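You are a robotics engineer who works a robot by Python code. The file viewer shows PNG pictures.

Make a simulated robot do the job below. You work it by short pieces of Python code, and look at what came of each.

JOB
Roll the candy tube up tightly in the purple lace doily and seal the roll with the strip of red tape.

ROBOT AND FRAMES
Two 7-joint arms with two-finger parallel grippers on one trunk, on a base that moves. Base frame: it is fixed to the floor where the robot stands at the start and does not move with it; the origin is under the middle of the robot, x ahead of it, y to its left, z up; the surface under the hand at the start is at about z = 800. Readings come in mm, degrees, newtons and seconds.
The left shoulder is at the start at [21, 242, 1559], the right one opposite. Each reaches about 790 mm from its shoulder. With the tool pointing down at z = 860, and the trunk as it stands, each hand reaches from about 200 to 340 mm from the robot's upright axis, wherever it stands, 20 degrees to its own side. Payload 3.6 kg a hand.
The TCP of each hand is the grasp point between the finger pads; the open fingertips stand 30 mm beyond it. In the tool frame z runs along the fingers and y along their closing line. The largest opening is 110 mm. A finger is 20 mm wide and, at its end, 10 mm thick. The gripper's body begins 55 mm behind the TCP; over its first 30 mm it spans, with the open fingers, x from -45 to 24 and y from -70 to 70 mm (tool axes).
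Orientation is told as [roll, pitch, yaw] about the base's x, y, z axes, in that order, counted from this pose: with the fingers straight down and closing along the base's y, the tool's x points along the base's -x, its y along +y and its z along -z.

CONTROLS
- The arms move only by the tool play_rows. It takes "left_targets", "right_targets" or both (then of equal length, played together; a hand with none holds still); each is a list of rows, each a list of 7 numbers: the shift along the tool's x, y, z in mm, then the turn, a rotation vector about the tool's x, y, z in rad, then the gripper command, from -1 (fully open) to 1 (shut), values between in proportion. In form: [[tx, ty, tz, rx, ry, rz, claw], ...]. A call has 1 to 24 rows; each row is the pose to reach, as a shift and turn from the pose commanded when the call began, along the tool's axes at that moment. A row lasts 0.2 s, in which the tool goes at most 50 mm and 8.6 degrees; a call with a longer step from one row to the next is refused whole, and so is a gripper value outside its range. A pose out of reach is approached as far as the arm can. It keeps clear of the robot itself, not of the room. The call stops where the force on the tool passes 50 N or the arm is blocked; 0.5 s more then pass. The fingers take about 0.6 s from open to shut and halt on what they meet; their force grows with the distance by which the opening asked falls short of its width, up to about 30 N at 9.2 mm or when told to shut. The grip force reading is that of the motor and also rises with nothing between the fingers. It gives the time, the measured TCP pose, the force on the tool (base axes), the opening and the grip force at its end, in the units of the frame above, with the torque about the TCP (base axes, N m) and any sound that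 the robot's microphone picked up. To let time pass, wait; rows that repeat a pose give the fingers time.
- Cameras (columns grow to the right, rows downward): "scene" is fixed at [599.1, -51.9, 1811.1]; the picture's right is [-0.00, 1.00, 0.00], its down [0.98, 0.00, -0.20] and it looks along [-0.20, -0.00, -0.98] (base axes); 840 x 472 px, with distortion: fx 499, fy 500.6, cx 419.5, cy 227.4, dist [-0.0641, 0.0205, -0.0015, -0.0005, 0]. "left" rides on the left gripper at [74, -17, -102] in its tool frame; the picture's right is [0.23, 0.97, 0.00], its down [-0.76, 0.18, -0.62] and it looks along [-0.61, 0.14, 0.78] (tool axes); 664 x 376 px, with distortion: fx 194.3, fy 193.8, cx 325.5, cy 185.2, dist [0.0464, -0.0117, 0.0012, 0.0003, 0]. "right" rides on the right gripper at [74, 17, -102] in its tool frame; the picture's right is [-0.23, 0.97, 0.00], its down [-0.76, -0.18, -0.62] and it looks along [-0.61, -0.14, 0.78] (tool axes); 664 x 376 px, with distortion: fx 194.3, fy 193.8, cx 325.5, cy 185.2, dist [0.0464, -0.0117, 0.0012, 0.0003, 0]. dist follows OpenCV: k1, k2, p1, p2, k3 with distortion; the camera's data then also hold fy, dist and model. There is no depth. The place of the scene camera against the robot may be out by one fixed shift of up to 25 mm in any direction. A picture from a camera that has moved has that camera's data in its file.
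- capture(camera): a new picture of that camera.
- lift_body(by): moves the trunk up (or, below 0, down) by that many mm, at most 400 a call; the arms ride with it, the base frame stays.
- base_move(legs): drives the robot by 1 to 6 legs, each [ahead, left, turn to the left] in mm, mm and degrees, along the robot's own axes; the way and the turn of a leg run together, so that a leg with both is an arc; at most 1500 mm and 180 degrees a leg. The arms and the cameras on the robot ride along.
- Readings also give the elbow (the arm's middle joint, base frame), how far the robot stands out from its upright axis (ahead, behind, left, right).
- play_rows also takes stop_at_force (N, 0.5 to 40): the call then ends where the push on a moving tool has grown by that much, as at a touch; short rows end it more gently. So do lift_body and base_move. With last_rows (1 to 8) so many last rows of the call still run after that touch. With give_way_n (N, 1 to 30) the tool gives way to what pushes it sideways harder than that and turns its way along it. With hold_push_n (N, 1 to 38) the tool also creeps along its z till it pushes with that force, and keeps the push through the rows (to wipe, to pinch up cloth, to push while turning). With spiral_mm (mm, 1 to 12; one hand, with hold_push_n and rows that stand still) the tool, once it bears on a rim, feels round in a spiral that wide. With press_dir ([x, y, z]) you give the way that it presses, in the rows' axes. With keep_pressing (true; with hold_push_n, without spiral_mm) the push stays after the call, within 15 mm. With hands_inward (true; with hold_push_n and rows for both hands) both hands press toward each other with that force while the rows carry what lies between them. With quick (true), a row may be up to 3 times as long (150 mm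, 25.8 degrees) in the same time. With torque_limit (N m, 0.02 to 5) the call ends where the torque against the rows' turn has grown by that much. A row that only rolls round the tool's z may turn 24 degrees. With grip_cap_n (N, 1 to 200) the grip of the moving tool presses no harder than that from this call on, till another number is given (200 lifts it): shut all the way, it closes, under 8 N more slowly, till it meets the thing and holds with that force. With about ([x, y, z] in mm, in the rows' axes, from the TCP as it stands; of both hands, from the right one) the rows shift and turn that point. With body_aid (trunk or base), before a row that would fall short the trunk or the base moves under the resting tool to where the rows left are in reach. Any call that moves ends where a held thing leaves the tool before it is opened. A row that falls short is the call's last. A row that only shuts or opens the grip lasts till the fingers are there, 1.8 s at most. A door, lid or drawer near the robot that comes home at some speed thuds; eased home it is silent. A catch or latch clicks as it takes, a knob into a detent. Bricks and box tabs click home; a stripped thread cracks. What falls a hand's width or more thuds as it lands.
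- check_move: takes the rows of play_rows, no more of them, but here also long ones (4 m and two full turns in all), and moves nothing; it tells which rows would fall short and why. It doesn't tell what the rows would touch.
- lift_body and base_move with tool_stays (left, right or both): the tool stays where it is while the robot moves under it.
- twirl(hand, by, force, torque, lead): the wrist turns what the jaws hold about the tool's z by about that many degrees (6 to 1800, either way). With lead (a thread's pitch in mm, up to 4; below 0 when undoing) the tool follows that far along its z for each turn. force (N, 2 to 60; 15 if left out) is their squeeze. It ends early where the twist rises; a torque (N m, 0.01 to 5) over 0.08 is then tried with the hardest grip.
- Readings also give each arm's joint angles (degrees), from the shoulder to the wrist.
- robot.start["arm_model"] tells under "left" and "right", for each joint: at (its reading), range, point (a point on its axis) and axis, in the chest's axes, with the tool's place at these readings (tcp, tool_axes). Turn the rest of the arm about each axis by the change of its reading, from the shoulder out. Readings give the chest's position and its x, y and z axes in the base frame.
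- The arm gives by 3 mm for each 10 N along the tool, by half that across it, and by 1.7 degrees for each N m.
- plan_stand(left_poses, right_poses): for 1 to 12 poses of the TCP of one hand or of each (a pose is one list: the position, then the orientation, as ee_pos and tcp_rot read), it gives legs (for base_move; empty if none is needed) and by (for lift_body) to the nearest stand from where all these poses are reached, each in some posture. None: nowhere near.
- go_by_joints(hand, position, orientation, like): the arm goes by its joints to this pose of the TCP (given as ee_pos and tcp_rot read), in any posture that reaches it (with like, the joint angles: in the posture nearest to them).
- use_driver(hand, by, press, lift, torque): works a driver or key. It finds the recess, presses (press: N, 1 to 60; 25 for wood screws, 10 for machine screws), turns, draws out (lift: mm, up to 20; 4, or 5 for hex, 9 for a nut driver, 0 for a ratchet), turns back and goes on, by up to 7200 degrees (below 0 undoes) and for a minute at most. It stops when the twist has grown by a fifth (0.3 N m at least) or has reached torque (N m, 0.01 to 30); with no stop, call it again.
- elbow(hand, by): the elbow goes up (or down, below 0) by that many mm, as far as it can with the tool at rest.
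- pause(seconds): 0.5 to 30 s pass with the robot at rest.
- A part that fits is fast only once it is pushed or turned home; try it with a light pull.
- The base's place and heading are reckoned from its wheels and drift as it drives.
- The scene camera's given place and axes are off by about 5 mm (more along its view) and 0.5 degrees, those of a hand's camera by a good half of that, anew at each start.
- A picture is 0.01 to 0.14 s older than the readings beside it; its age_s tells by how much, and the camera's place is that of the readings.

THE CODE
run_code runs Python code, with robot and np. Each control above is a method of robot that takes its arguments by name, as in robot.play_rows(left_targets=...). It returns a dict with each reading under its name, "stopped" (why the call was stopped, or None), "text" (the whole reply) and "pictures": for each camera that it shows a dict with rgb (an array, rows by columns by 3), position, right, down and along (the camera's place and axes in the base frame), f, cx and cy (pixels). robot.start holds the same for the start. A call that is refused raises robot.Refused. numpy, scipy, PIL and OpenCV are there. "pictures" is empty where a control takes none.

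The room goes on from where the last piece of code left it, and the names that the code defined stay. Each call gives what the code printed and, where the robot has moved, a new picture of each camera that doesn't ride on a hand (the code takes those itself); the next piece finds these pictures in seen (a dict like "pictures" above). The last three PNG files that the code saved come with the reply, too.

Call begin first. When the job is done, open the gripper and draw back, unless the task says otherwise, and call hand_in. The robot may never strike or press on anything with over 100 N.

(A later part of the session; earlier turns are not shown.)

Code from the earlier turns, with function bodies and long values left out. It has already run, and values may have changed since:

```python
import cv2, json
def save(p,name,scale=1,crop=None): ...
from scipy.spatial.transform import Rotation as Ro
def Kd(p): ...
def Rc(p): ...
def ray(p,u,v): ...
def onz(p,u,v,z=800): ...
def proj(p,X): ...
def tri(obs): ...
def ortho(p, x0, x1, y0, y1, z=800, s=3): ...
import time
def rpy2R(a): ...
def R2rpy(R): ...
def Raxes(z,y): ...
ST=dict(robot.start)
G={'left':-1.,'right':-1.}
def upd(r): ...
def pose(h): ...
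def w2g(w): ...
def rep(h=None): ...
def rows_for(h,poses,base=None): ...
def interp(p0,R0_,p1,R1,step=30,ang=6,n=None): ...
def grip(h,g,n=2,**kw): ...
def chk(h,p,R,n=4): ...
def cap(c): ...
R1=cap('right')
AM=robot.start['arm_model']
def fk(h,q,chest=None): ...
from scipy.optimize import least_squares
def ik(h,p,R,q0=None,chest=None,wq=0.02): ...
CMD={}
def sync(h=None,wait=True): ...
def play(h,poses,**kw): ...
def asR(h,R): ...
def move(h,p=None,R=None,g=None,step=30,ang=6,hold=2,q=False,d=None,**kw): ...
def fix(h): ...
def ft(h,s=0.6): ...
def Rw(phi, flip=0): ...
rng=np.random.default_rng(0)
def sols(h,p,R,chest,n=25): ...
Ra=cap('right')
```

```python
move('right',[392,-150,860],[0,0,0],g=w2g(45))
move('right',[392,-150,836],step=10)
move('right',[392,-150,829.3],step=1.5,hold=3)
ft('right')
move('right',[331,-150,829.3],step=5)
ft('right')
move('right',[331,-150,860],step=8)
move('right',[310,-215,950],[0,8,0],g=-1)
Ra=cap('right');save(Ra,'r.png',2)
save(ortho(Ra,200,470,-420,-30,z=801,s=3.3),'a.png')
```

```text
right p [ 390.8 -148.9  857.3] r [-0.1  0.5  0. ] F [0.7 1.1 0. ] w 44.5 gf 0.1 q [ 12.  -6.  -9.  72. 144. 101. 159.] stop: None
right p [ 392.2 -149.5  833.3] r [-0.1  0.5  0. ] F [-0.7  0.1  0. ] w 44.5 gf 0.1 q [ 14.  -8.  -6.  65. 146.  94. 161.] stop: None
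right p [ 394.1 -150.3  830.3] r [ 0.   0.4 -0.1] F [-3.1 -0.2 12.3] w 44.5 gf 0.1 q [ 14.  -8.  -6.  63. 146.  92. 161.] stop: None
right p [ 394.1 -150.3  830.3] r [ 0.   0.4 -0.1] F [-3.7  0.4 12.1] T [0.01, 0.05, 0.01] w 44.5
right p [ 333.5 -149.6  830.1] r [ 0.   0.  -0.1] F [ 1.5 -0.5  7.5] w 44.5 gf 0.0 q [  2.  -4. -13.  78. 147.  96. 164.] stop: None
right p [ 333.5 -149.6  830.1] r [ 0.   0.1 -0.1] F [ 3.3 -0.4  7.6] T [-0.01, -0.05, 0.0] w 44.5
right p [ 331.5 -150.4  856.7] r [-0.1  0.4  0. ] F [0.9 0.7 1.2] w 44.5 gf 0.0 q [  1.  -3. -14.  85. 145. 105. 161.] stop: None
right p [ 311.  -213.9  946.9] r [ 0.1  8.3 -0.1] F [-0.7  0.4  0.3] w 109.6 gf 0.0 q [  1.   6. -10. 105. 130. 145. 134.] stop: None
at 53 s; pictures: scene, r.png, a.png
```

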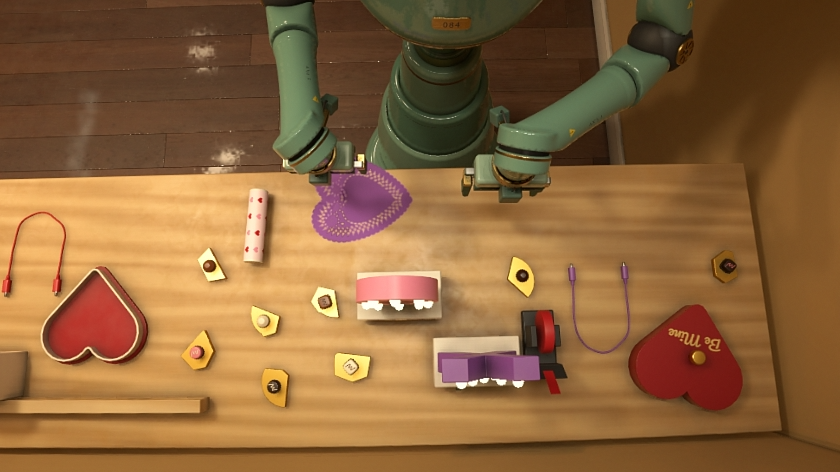

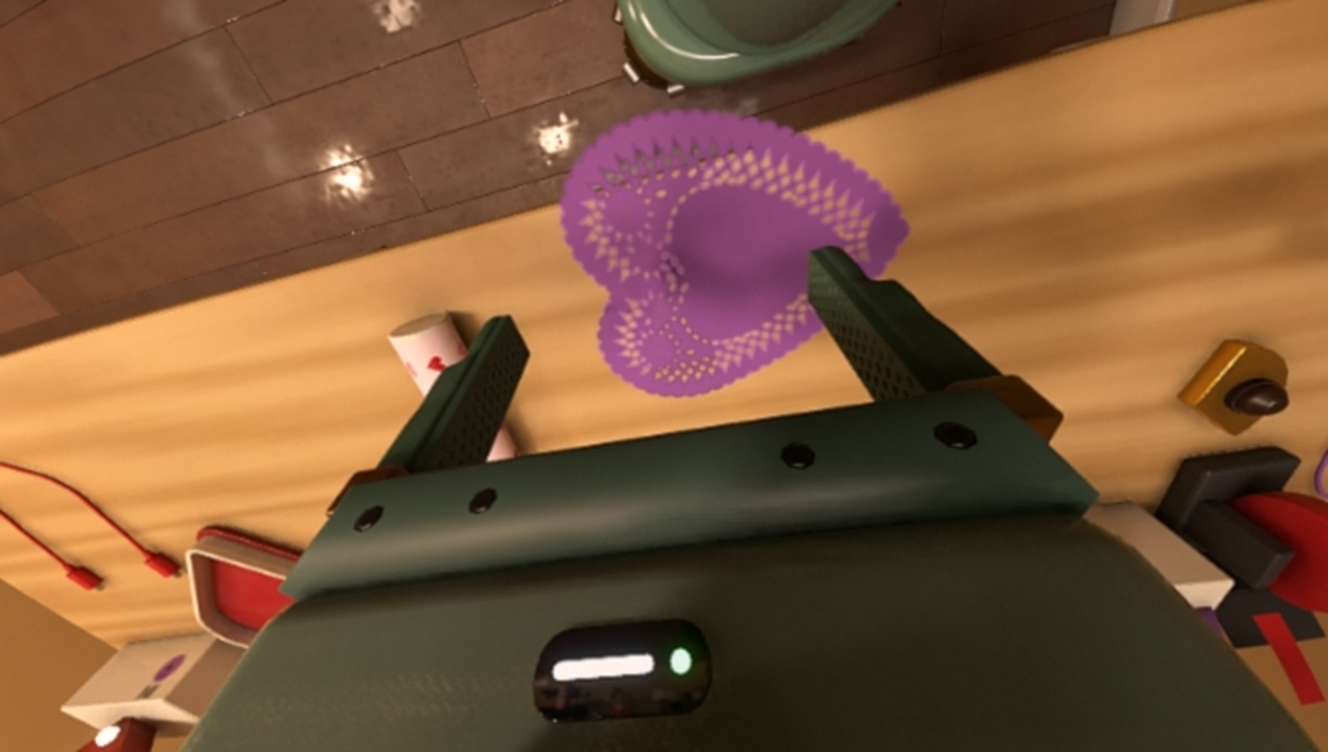

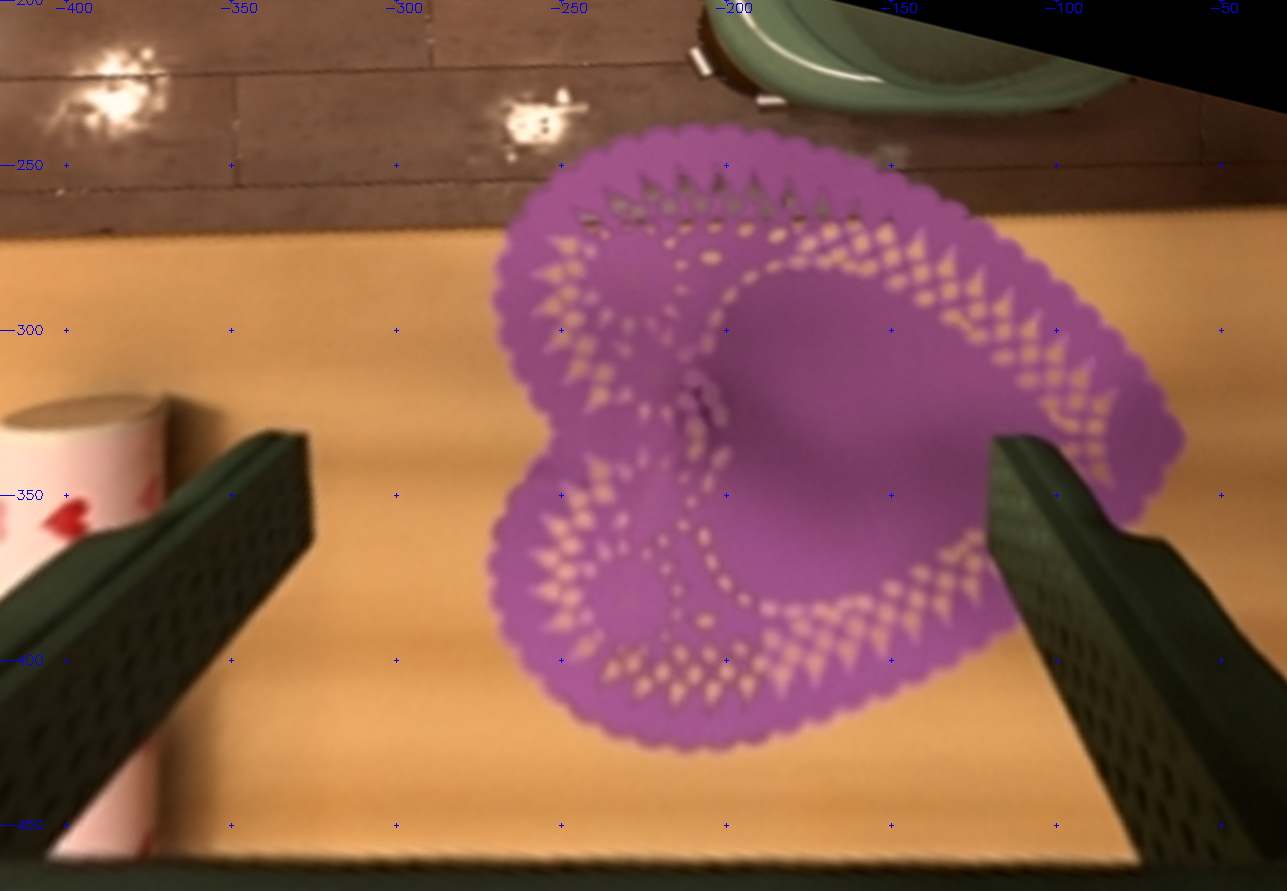

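```python
move('right',[400,-400,930],[0,0,0],hold=3)
Rb=cap('right')
def cylpts(c,yaw,r,L,n=48):
    a=np.array([np.cos(np.radians(yaw)),np.sin(np.radians(yaw)),0]);b=np.array([-a[1],a[0],0]);t=np.linspace(0,2*np.pi,n)
    ring=np.outer(np.cos(t),b)*r+np.outer(np.sin(t),[0,0,1])*r
    return np.array(c)-a*L/2+ring,np.array(c)+a*L/2+ring
def overlay(p,curves,sc=2,crop=None,col=(0,255,0)):
    im=cv2.resize(p['rgb'],None,fx=sc,fy=sc,interpolation=cv2.INTER_CUBIC)
    for c in curves:
        uv=(proj(p,c)+0.5)*sc-0.5;cv2.polylines(im,[np.round(uv*16).astype(np.int32)],False,col,1,cv2.LINE_AA,4)
    if crop: im=im[crop[1]*sc:crop[3]*sc,crop[0]*sc:crop[2]*sc]
    return im
def tubemask(p,par):
    A,B=cylpts([par[0],par[1],800+par[3]],par[2],par[3],par[4]);return cv2.convexHull(proj(p,np.vstack([A,B])).astype('f4'))
def edgepts(p,par):
    rgb=p['rgb'].astype(float);m=(rgb[...,2]/(rgb[...,0]+1)>0.56)|(rgb[...,1]/(rgb[...,0]+1)<0.4)
    H=tubemask(p,par);roi=np.zeros(m.shape,'u1');cv2.fillConvexPoly(roi,H.astype(np.int32),1);roi=cv2.dilate(roi,np.ones((13,13)))
    return m&(roi>0)
par=[395,-388,-1,18,150]
for p,n in [(Rb,'a'),(R1,'b')]:
    A,B=cylpts([par[0],par[1],800+par[3]],par[2],par[3],par[4])
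    save(overlay(p,[A,B],4,(200,50,420,250)),n+'.png')
```

```text
right p [ 401.9 -401.4  931.2] r [-0.1  0.3 -0.1] F [0.5 0.2 0.3] w 109.6 gf 0.1 q [ 16.   9.  18.  80. 144. 119. 120.] stop: None
at 55 s; pictures: scene, a.png, b.png
```

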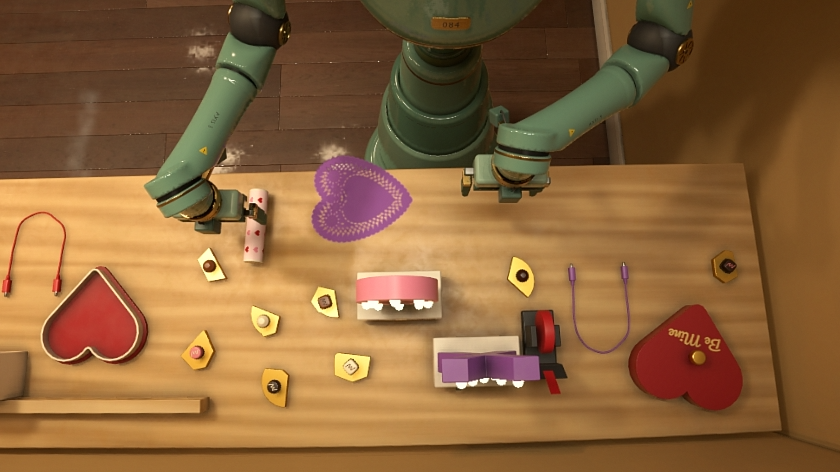

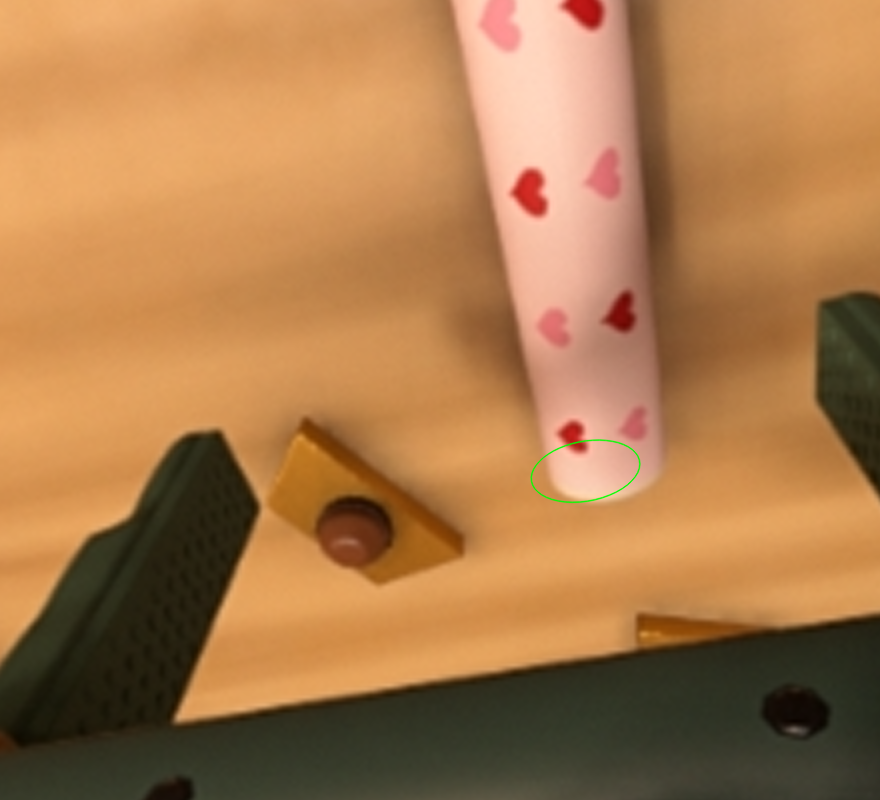

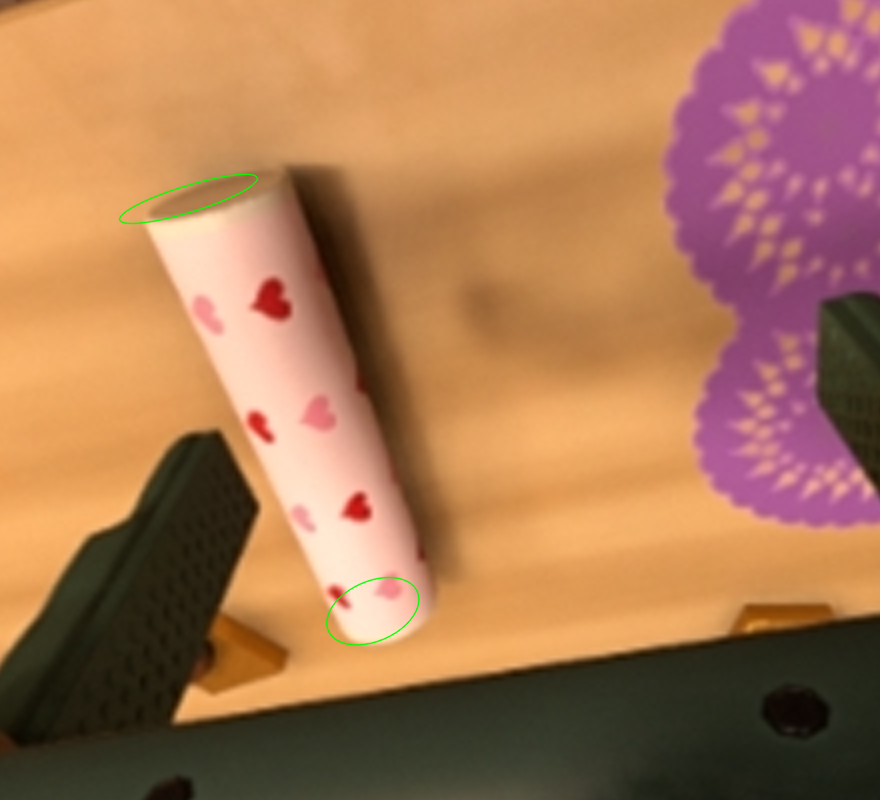

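```python
move('right',[396,-381.5,880],[0,0,-1],g=w2g(65))
fix('right')
move('right',[396,-381.5,837],step=10,hold=3)
save(cap('right'),'a.png',2)
grip('right',1,n=5,grip_cap_n=12)
ft('right')
move('right',d=[0,0,40],step=8,hold=3)
ft('right',2)
Rb=cap('right');save(Rb,'r.png',2)
```

```text
right p [ 397.4 -382.4  881. ] r [-0.1  0.5 -0.9] F [ 0.2  0.2 -1.5] w 65.5 gf 0.0 q [ 16.   4.  23.  72. 144. 106. 125.] stop: None
right p [ 395.  -381.8  879. ] r [ 0.   0.  -1.4] F [ 0.6 -0.4  0.1] w 65.5 gf 0.0 q [ 16.   3.  23.  72. 144. 105. 125.] stop: None
right p [ 395.2 -381.1  834.8] r [-0.1  0.  -1.4] F [ 0.2 -0.1  1. ] w 65.5 gf 0.0 q [ 19.   1.  29.  61. 145.  92. 128.] stop: None
right p [ 396.3 -381.2  834.5] r [ 0.   0.1 -1.4] F [-0.1 -0.1  0.3] w 39.0 gf 10.6 q [ 19.   1.  29.  60. 145.  92. 128.] stop: None
right p [ 396.2 -381.1  834.5] r [ 0.   0.1 -1.4] F [ 0.2 -0.2  0.8] T [0.0, -0.01, 0.01] w 39.0
right p [ 396.4 -381.   874.5] r [ 0.   0.1 -1.4] F [ 0.8  0.6 -0.7] w 39.0 gf 10.9 q [ 17.   1.  27.  71. 141. 104. 123.] stop: None
right p [ 396.3 -381.   874.4] r [ 0.   0.1 -1.4] F [ 0.3 -0.3 -1.2] T [0.03, 0.0, -0.01] w 39.0
at 66 s; pictures: scene, a.png, r.png
```

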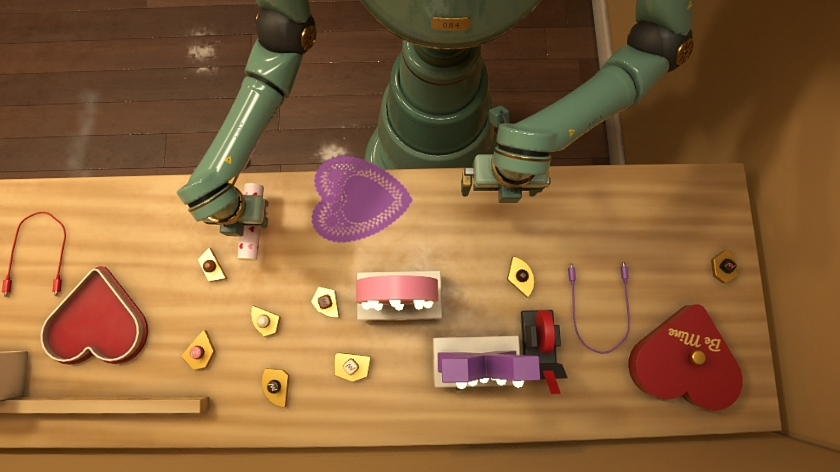

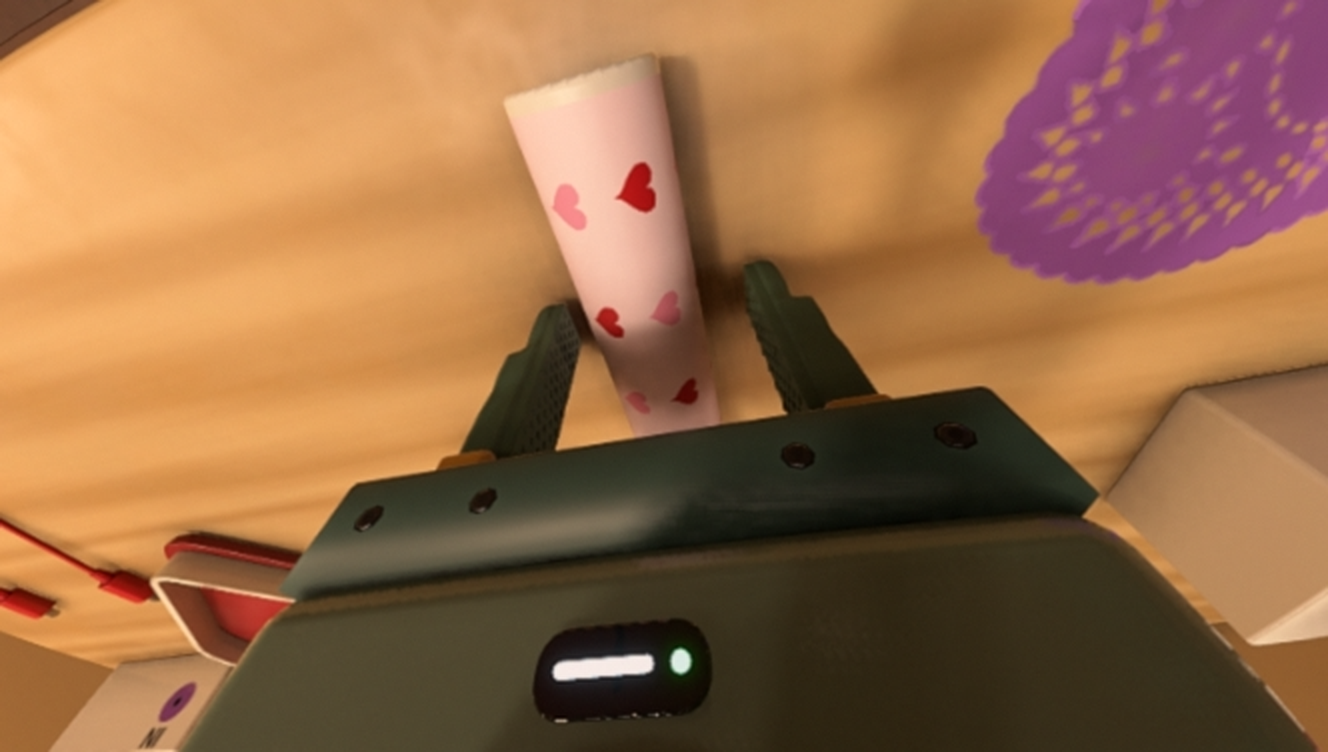

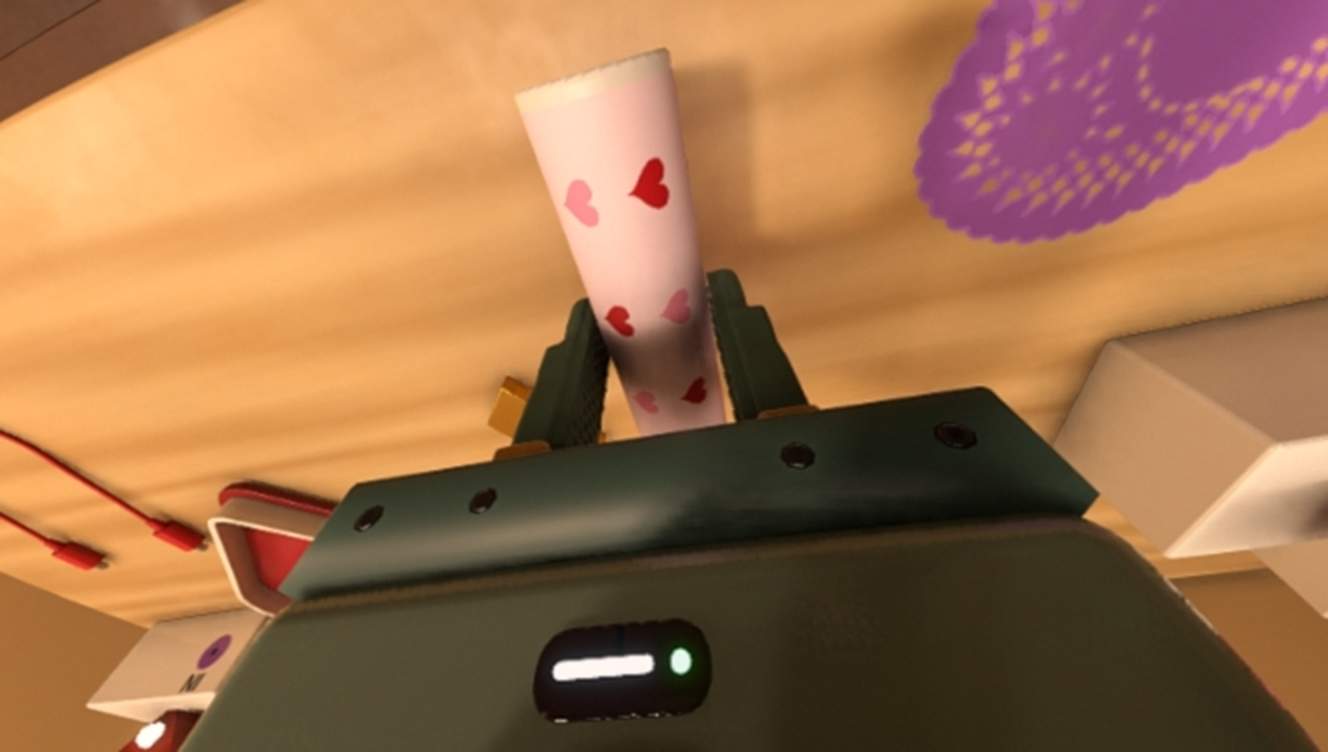

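```python
a=onz(Rb,515/2,96/2,859.8);b=onz(Rb,669/2,50/2,859.8);print(a,b,np.linalg.norm(a-b))
off=pose('right')[0][0]-(a[0]+b[0])/2;print('near end behind TCP',off)
move('right',[266.5+off,-131,876],[0,0,-0.5])
fix('right')
move('right',[266.5+off,-131,842],step=8,hold=3)
fix('right')
move('right',d=[0,0,-12],step=1,stop_at_force=2.5,hold=0)
ft('right')
save(cap('right'),'r.png',2)
```

```text
[ 322.5 -397.5  859.8] [ 323.6 -359.2  859.8] 38.30462565538309
near end behind TCP 73.26085723065461
right p [ 340.7 -128.2  873. ] r [ 0.1 -0.1 -1. ] F [-0.7  0.3 -1.8] w 39.0 gf 10.4 q [  3.  -4. -16.  86. 142. 108. 163.] stop: None
right p [ 338.9 -133.2  877.2] r [ 0.  -0.1 -0.5] F [ 0.4 -0.3 -1.4] w 39.0 gf 10.9 q [  2.  -4. -15.  87. 141. 109. 161.] stop: None
right p [ 340.3 -133.4  841.5] r [ 0.  -0.1 -0.5] F [-0.2 -0.4 -1.8] w 39.0 gf 10.9 q [  3.  -4. -15.  79. 146.  99. 166.] stop: None
right p [ 338.4 -130.7  842.9] r [ 0.  -0.1 -0.5] F [-0.5 -0.2 -1.2] w 39.0 gf 10.6 q [  3.  -4. -15.  79. 146.  99. 166.] stop: None
right p [ 339.1 -131.8  835.3] r [ 0.  -0.1 -0.5] F [-0.9  0.8 -0.8] w 39.0 gf 10.9 q [  4.  -4. -16.  78. 147.  97. 167.] stop: stopped in row 10 (right hand): the force on the tool changed by as much as was asked; the commanded pose now lies on the row's line, as far along as the tool got
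right p [ 339.1 -131.7  835.3] r [ 0.  -0.1 -0.5] F [-0.4 -0.8 -1.1] T [0.01, 0.04, 0.01] w 39.0
at 75 s; pictures: scene, r.png
```

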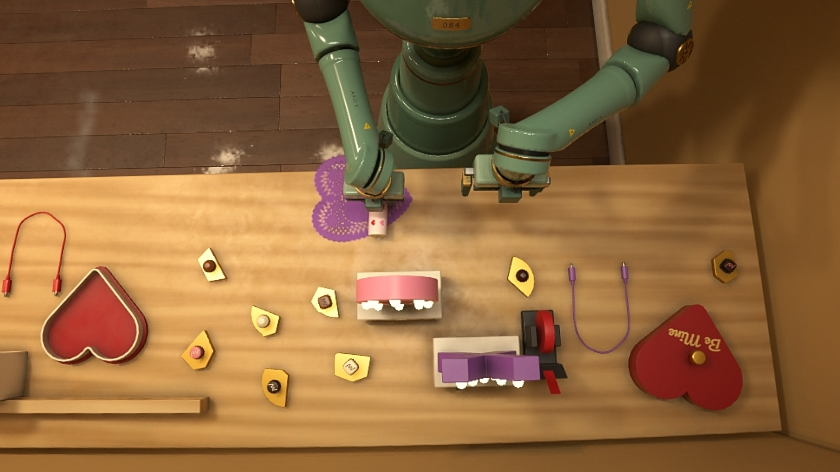

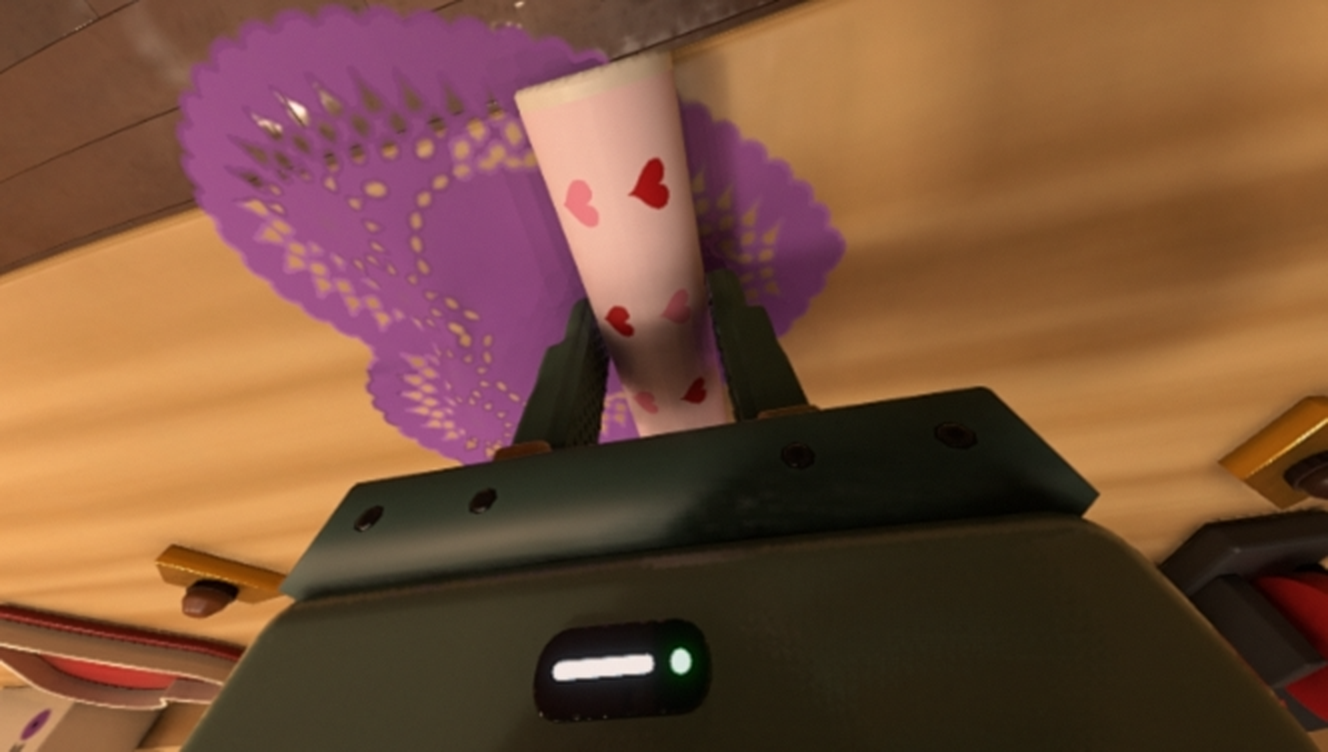

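```python
move('right',d=[0,0,-0.5],hold=2,q=True)
for w in [36,40,44,48]: move('right',g=w2g(w),hold=1,q=True)
ft('right',1.5)
save(cap('right'),'a.png',2)
move('right',g=w2g(56),hold=2,q=True)
move('right',d=[0,0,50],step=8)
ft('right',2)
move('right',[305,-200,960],[0,8,0],g=-1,hold=3)
Ra=cap('right');save(Ra,'r.png',2)
A,B=cylpts([341,-131.7,820.5],-0.5,19.7,150)
save(overlay(Ra,[A,B],4,(260,30,480,220)),'b.png')
```

```text
right p [ 338.9 -130.9  834.8] r [ 0.   0.1 -0.5] F [ 0.3 -0.2  0.1] T [0.02, 0.0, -0.01] w 48.3
right p [ 340.5 -133.2  884.9] r [ 0.   0.1 -0.5] F [-0.6 -0.2  1. ] w 56.2 gf 0.0 q [  3.  -3. -17.  89. 141. 112. 161.] stop: None
right p [ 340.5 -133.   884.9] r [ 0.   0.1 -0.5] F [-0.2 -0.1 -0.6] T [-0.01, 0.0, -0.03] w 56.2
right p [ 306.2 -198.2  959.2] r [0.  8.1 0. ] F [-0.1  0.   0.2] w 109.8 gf 0.0 q [  2.   9. -16. 107. 131. 149. 138.] stop: None
at 87 s; pictures: scene, a.png, r.png, b.png
```

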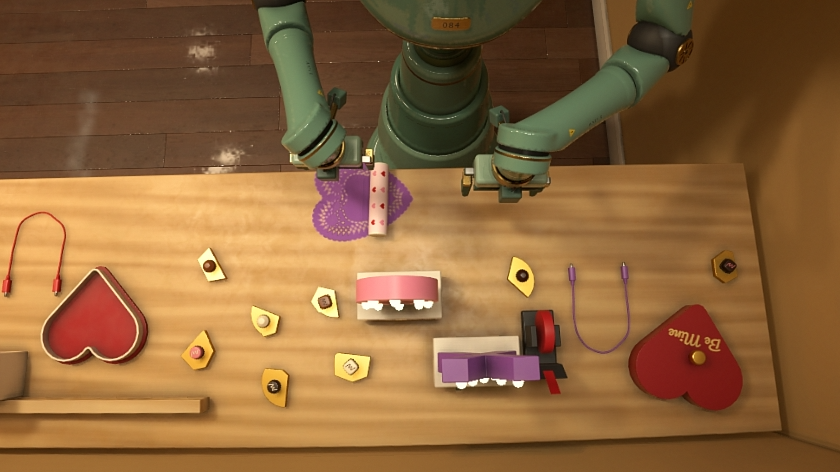

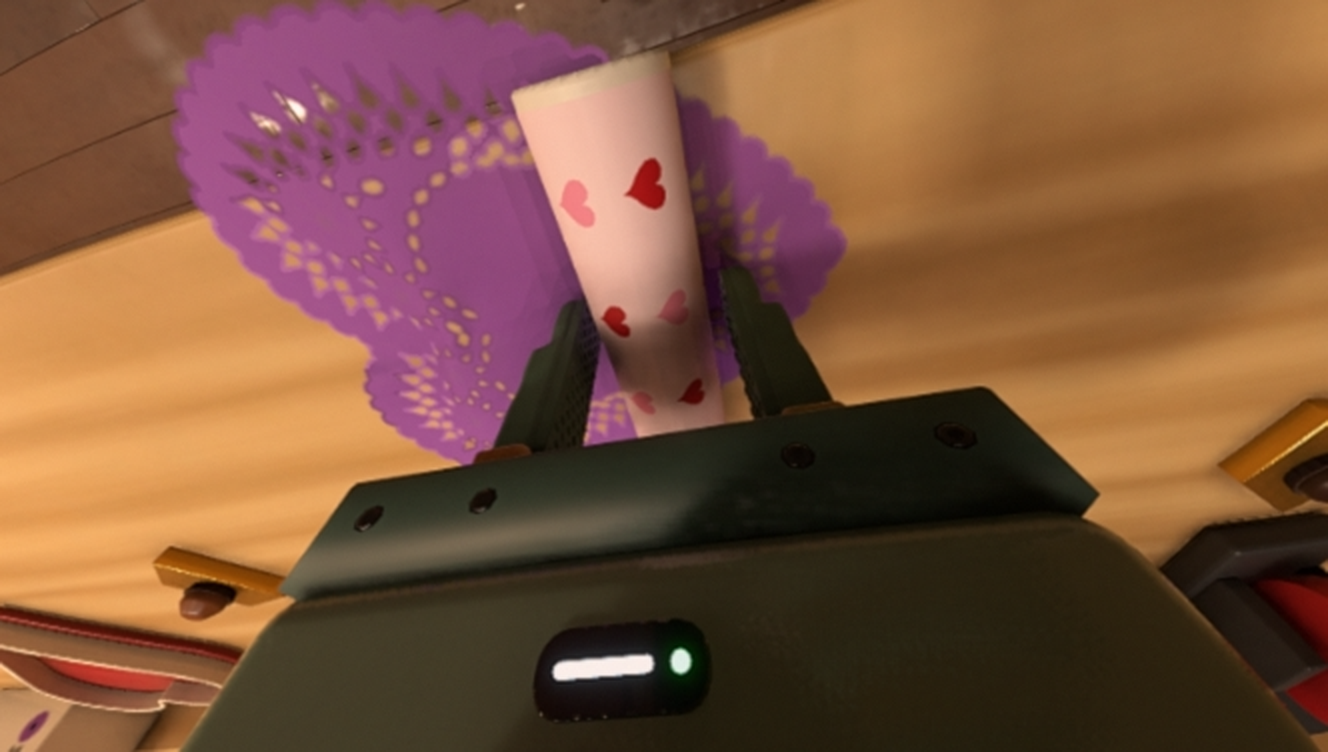

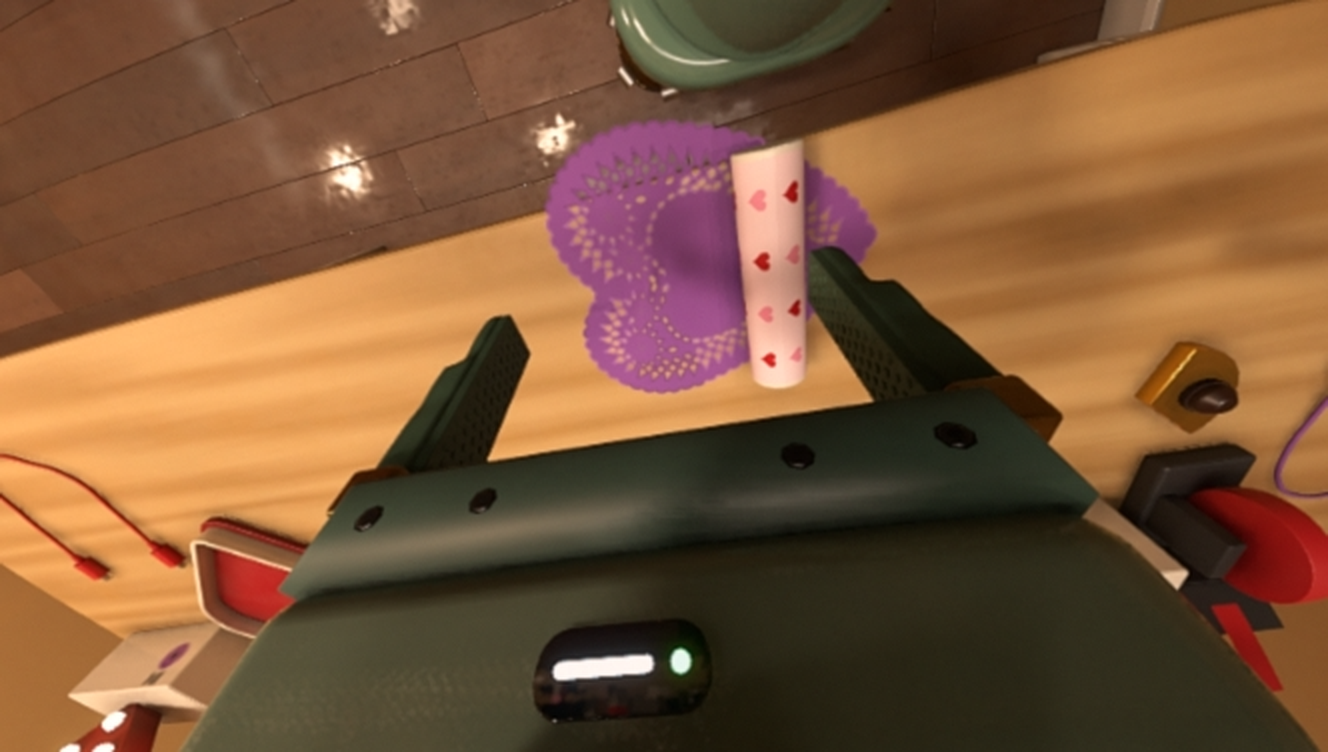

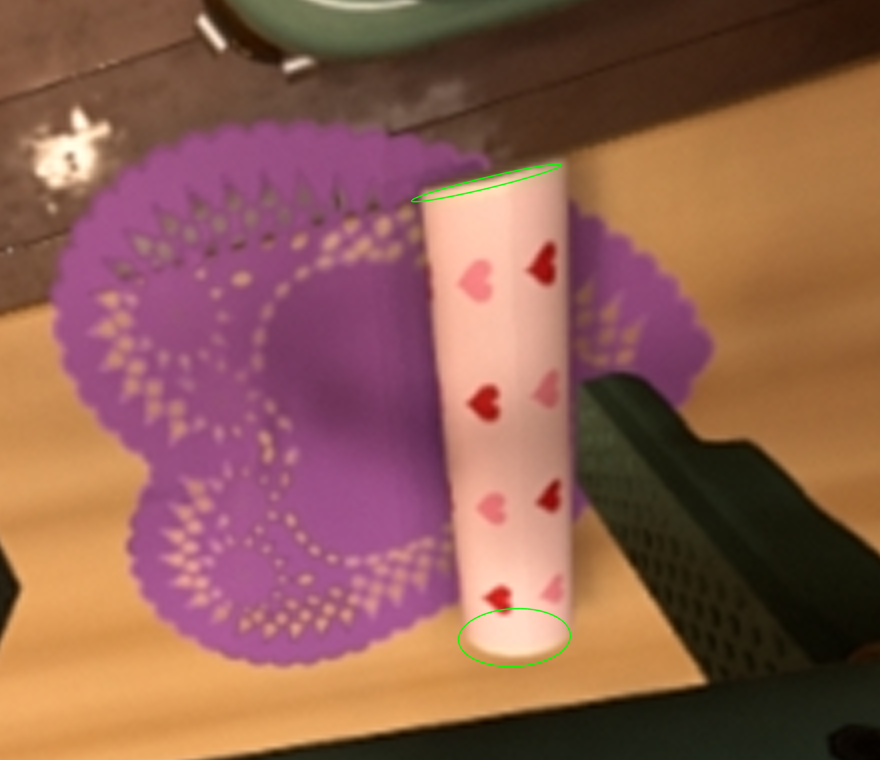

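```python
def chest_at(bx,by,hd,cz,fw=15):
    A=Ro.from_euler('z',hd,degrees=True).as_matrix();return (np.array([bx,by,cz])+A@np.array([fw,0,0]),A)
def ik2(h,p,R,ch,q2,sgn=1):
    # posture with shoulder abduction q2 fixed, joint 7 unbounded
    lo,hi=np.array(AM[h]['range']).T;lo=lo.copy();hi=hi.copy();lo[6]=-400;hi[6]=400
    if sgn>0: lo[5]=0
    else: hi[5]=0
    best=None
    for q3,q5 in [(-20,30),(-50,90),(20,-60),(-20,-120)]:
        q0=np.array([10,q2,q3,70,q5,50*sgn,0.])
        def f(q):
            P,T,_=fk(h,q,ch);return np.r_[P-p,np.degrees(Ro.from_matrix(T@R.T).as_rotvec())*3,(q[1]-q2)*0.5]
        s=least_squares(f,q0,bounds=(lo,hi),max_nfev=60)
        if np.linalg.norm(s.fun[:6])<1:
            q=s.x;q[6]=(q[6]+180)%360-180;return q
    return None
t=time.time()
for bx,by,hd,cz in [(-250,-350,0,1150),(-200,-400,0,1150),(-200,-400,0,1250),(-250,50,0,1150),(-250,100,-20,1150),(-200,-350,20,1200)]:
    ch=chest_at(bx,by,hd,cz);print(bx,by,hd,cz)
    for q2 in [0,20]:
        a=ik2('right',np.array([234,-247,801.]),Rw(0,0),ch,q2);b=ik2('right',np.array([234,-150,801.]),Rw(0,0),ch,q2)
        print('   ',q2,None if a is None else a.round(),None if b is None else b.round(),None if a is None else fk('right',a,ch)[2][3].round())
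print(time.time()-t)
```

```text
-250 -350 0 1150
    0 [ 37. -11. -90.  58.  97.  92. -10.] None [ -36. -505.  909.]
    20 None None None
-200 -400 0 1150
    0 None None None
    20 None None None
-200 -400 0 1250
    0 None None None
    20 None None None
-250 50 0 1150
    0 [-10.   0.  10.  98. -83.  12. 168.] [-10.   0.  -8.  98.  75.   9.  10.] [-239. -197.  838.]
    20 [-10.  20.  -9.  98.  80.  14.  21.] [ -3.  20. -29.  98.  89.  35.  -0.] [-237. -294.  855.]
-250 100 -20 1150
    0 [  8.   0.  -3.  78. -84.  20. 164.] [  6.   0. -20.  82.   2.   3.  89.] [-229. -163.  846.]
    20 [ 15.  20. -32.  78.  54.  11.  55.] [ 21.  20. -54.  82.  92.  32.  13.] [-237. -260.  868.]
-200 -350 20 1200
    0 [ 13.  -0. -62.  69.  71.  94. -14.] None [ -16. -513.  899.]
    20 None None None
4.71413516998291
at 87 s; pictures: none, as the robot has not moved
```

```python
move('right',[350,-300,1070],[0,0,0])
move('left',[370,170,1120],[0,0,-20])
r=upd(robot.base_move(legs=[[-185,-20,0],[0,0,-15]]));print(r['text'])
r=upd(robot.lift_body(by=-190));print(r['text'])
sync()
```

```text
right p [ 350.1 -296.6 1069.4] r [0.  0.  0.3] F [ 0.1  0.1 -0.6] w 109.8 gf 0.2 q [ 11.  30. -10. 118. 141. 165. 130.] stop: None
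left p [ 369.6  168.4 1118.6] r [  0.    0.  -19.9] F [-0.1 -0.8 -0.2] w 109.6 gf 0.1 q [  45.   36.  -53.  117.  114. -141.   99.] stop: None
time_s: 93.2
left_ee_pos: [209.7, 48.0, 1119.3]
left_tcp_rot: [0.0, 0.1, -34.9]
left_force: [-0.1, 0.2, 0.0]
left_wrist_torque: [0.01, 0.01, 0.0]
left_grip_width: 109.6
left_grip_force: 0.1
left_joint angles: [45.1, 36.0, -53.3, 117.4, 114.1, -141.3, 99.0]
left_elbow: [132.8, 313.0, 1228.9]
right_ee_pos: [70.7, -396.9, 1069.6]
right_tcp_rot: [0.0, 0.0, -14.8]
right_force: [0.7, 0.5, -1.1]
right_wrist_torque: [-0.01, 0.02, -0.01]
right_grip_width: 109.8
right_grip_force: 0.1
right_joint angles: [11.3, 30.4, -10.6, 118.3, 141.1, 165.0, 129.9]
right_elbow: [-191.6, -426.0, 1144.6]
trunk travel left (down, up): [-521.0, 242.0]
robot x, y, heading: [-188.1, -20.1, -15.1]
stands out: [427.0, 326.0, 480.0, 467.0]
chest position: [-182.4, -22.1, 1407.9]
chest axes: [[0.9653, -0.2604, -0.0219], [0.2605, 0.9655, 0.0003], [0.0211, -0.0059, 0.9998]]
time_s: 96.1
left_ee_pos: [210.4, 47.2, 930.2]
left_tcp_rot: [0.2, 0.0, -34.9]
left_force: [0.3, 1.4, -0.1]
left_wrist_torque: [-0.01, -0.04, -0.06]
left_grip_width: 109.6
left_grip_force: 0.0
left_joint angles: [77.3, 46.1, -87.6, 125.2, 106.1, -107.0, 93.4]
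left_elbow: [200.9, 336.4, 1137.2]
right_ee_pos: [70.1, -395.8, 880.6]
right_tcp_rot: [0.0, 0.0, -14.8]
right_force: [0.3, 0.5, 0.0]
right_wrist_torque: [0.04, -0.01, -0.01]
right_grip_width: 109.8
right_grip_force: 0.1
right_joint angles: [10.8, 33.5, -9.2, 125.8, 144.8, 163.7, 134.9]
right_elbow: [-189.2, -442.4, 956.9]
trunk travel left (down, up): [-331.0, 432.0]
robot x, y, heading: [-188.1, -20.1, -15.1]
stands out: [425.0, 326.0, 509.0, 483.0]
chest position: [-148.4, -29.4, 1218.7]
chest axes: [[0.9585, -0.2582, -0.1204], [0.2601, 0.9656, 0.0], [0.1163, -0.0313, 0.9927]]
at 97 s; pictures: scene
```

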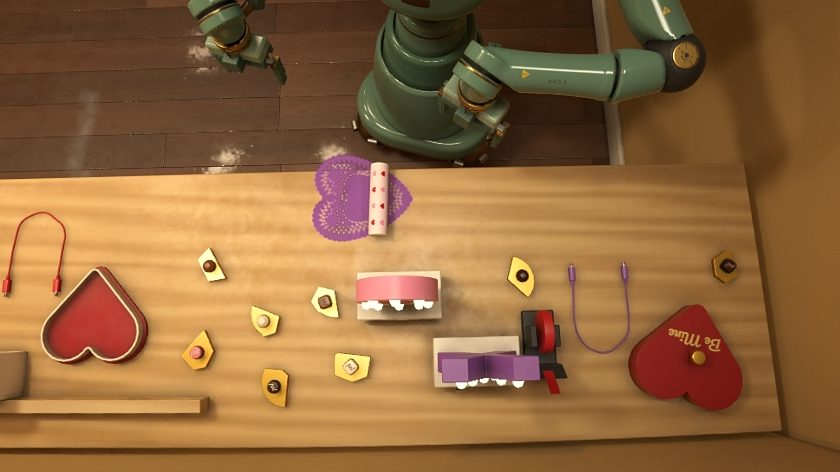

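```python
def chkp(h,poses):
    r=robot.check_move(**{h+'_targets':rows_for(h,[(np.array(p,float),asR(h,R),G[h]) for p,R in poses],CMD[h])});print(r['text'])
chkp('right',[([130,-330,880],[0,-45,0]),([195,-270,860],[0,-90,0]),([195,-247,830],Rw(45)),([200,-247,801],Rw(0)),([234,-247,801],Rw(0)),([234,-180,880],Rw(90)),([234,-90,845],Rw(180)),([234,-90,845],Rw(220)),([234,-100,835],Rw(270)),([234,-110,825],Rw(300))])
chkp('left',[([300,-20,930],[0,0,-45]),([340,-130,872],[0,0,-45]),([335,-70,831],[0,0,-45])])
chkp('left',[([300,-20,930],[0,0,-45]),([340,-130,872],[0,0,-90]),([335,-70,831],[0,0,-90])])
chkp('left',[([300,-20,930],[0,0,-45]),([340,-130,872],[0,0,0]),([335,-70,831],[0,0,0])])
```

```text
right hand would fall short: row 1, 2, 3, 4, 5, 6, 7, 8, 9 (row 1: the arm would meet the robot's body; short by 7.0 mm and 3.0 degrees; another posture of the arm reaches the last pose; with body_aid the robot looks for a place from which the rows are in reach)
every row is in reach
every row is in reach
every row is in reach
at 97 s; pictures: scene
```

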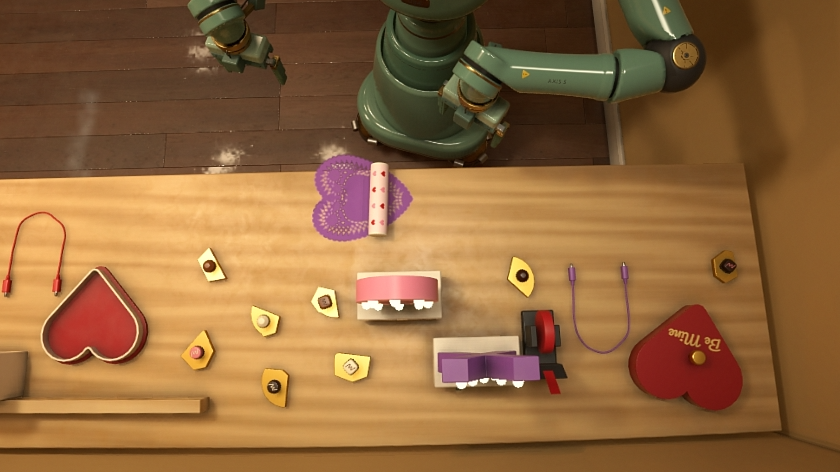

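```python
for p,R in [([200,-247,801],Rw(0)),([234,-247,801],Rw(0)),([234,-180,880],Rw(90)),([234,-90,845],Rw(180))]:
    q,e=ik('right',np.array(p,float),R,[0,0,-10,90,20,40,40]);print(q.round(),round(e,1),fk('right',q)[2][3].round())
tail=[([200,-247,801],Rw(0)),([234,-247,801],Rw(0)),([234,-180,880],Rw(90)),([234,-90,845],Rw(180)),([234,-90,845],Rw(220)),([234,-100,835],Rw(270)),([234,-110,825],Rw(300))]
chkp('right',[([170,-400,820],[0,-30,0]),([210,-350,800],[0,-90,0]),([200,-300,801],Rw(45))]+tail)
chkp('right',[([170,-400,820],[0,-30,45]),([200,-350,800],Rw(0))]+tail)
chkp('right',[([170,-450,820],[0,0,45]),([170,-450,820],[0,0,90]),([200,-350,800],Rw(180))]+tail[3:])
```

```text
[ -8.  10. -24.  91.  29.  22.  54.] 0.0 [-254. -293.  910.]
[ -2.   7. -24.  86.  30.  21.  54.] 0.0 [-223. -289.  905.]
[-11. -10. -18. 103. -18.   2.   1.] 0.0 [-243. -187.  918.]
[ -12.  -21.  -21.   87.   -6.   17. -118.] 0.1 [-227. -132.  936.]
right hand would fall short: row 2, 3, 4, 5, 6, 7, 8, 9 (row 2: the arm would meet the robot's body; short by 62.0 mm and 56.0 degrees; another posture of the arm reaches the last pose; with body_aid the robot looks for a place from which the rows are in reach)
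right hand would fall short: row 2, 3, 4, 5, 6, 7, 8, 9 (row 2: the arm would meet the robot's body; short by 49.0 mm and 106.0 degrees; another posture of the arm reaches the last pose; with body_aid the robot looks for a place from which the rows are in reach)
right hand would fall short: row 3, 4, 5, 6, 7 (row 3: the arm would meet the robot's body; short by 65.0 mm and 63.0 degrees; another posture of the arm reaches the last pose; with body_aid the robot looks for a place from which the rows are in reach)
at 97 s; pictures: scene
```

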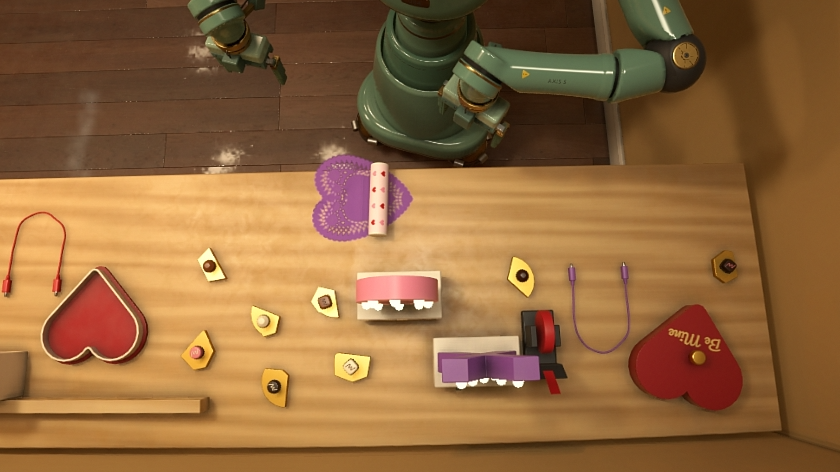

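```python
q0=np.array(ST['right_joint angles'])
pt=np.array([150,-380,880.])
qt,e=ik('right',pt,Rw(0),[-20,30,-30,110,40,30,54]);print(qt.round(),e)
for t in np.linspace(0,1,9):
    P,T,pts=fk('right',q0+(qt-q0)*t);print(P.round(),T[:,2].round(1),pts[3].round(),pts[5].round())
```

```text
[-18.  32. -12. 112.  51.  15.  56.] 0.010614422434562733
[  70. -396.  881.] [-0. -0. -1.] [-191. -442.  956.] [  70. -395. 1071.]
[  80. -470.  871.] [ 0.1 -0.4 -0.9] [-207. -437.  953.] [  64. -396. 1045.]
[  87. -530.  889.] [ 0.2 -0.7 -0.7] [-223. -432.  951.] [  56. -395. 1020.]
[  96. -564.  925.] [ 0.3 -0.9 -0.4] [-238. -427.  951.] [  46. -394.  994.]
[ 111. -566.  964.] [ 0.4 -0.9 -0. ] [-254. -422.  951.] [  33. -392.  970.]
[ 131. -537.  987.] [ 0.6 -0.8  0.2] [-270. -417.  952.] [  18. -390.  946.]
[ 151. -487.  983.] [ 0.8 -0.5  0.3] [-286. -411.  954.] [   1. -387.  922.]
[ 160. -429.  946.] [ 0.9 -0.2  0.2] [-301. -406.  958.] [ -18. -384.  901.]
[ 150. -380.  880.] [1. 0. 0.] [-317. -401.  962.] [ -40. -380.  880.]
at 97 s; pictures: none, as the robot has not moved
```

```python
def gbj(h,p,R,like=None):
    kw={} if like is None else {'like':[float(x) for x in like]}
    try:
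        r=upd(robot.go_by_joints(hand=h,position=[float(x) for x in p],orientation=[float(x) for x in R2rpy(asR(h,R))],**kw))
    except robot.Refused as e:
        print('refused',e);return None
    sync(h);rep(h);print(ST[h+'_elbow']);return r
gbj('right',pt,Rw(0),qt)
print(pose('right')[1].round(2))
chkp('right',tail)
```

```text
right p [ 151.  -380.2  879.3] r [ 90.1   0.1 -89.8] F [-0.3 -0.2  0.7] w 109.8 gf 0.0 q [-18.  32. -13. 112.  51.  15.  55.] stop: None
[-314.0, -404.0, 960.8]
[[-0. -0.  1.]
 [ 1. -0.  0.]
 [ 0.  1.  0.]]
every row is in reach
at 101 s; pictures: scene
```

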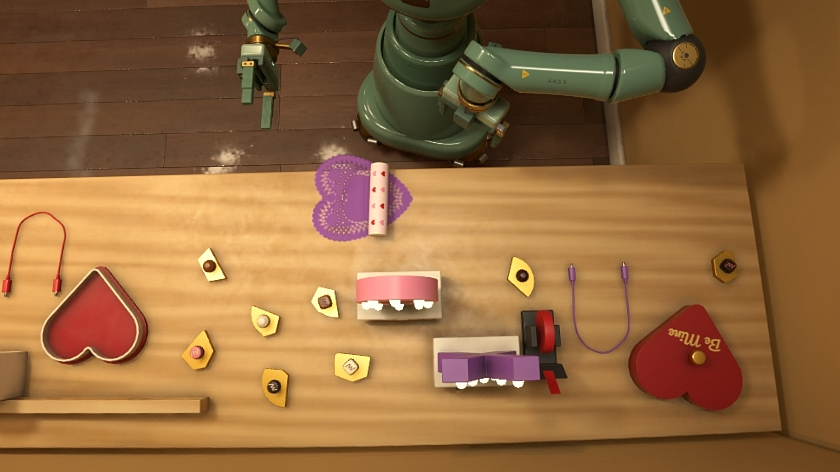

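```python
chkp('right',tail+[([234,-120,805],Rw(340)),([234,-130,801],Rw(380)),([234,-150,821],Rw(450)),([234,-130,841],Rw(540))])
move('right',[170,-247,840],Rw(0),g=w2g(30),hold=3)
move('left',[340,-20,930],[0,-20,-70],hold=3)
Ra=cap('right');save(Ra,'r.png',2)
La=cap('left');save(La,'l.png',2)
save(ortho(La,200,470,-320,-30,z=801,s=3.3),'a.png')
```

```text
every row is in reach
right p [ 169.1 -246.6  841.9] r [ 90.1   0.  -90.2] F [-0.2 -1.  -0.1] w 73.7 gf 0.1 q [-16.  11. -23. 105.  42.  16.  42.] stop: None
left p [339.3 -18.4 932.3] r [ -0.2 -20.3 -69.9] F [-0.4  0.   0.6] w 109.6 gf 0.1 q [ 69.  40. -72. 102.  94. -87.  28.] stop: None
at 105 s; pictures: scene, r.png, l.png, a.png
```

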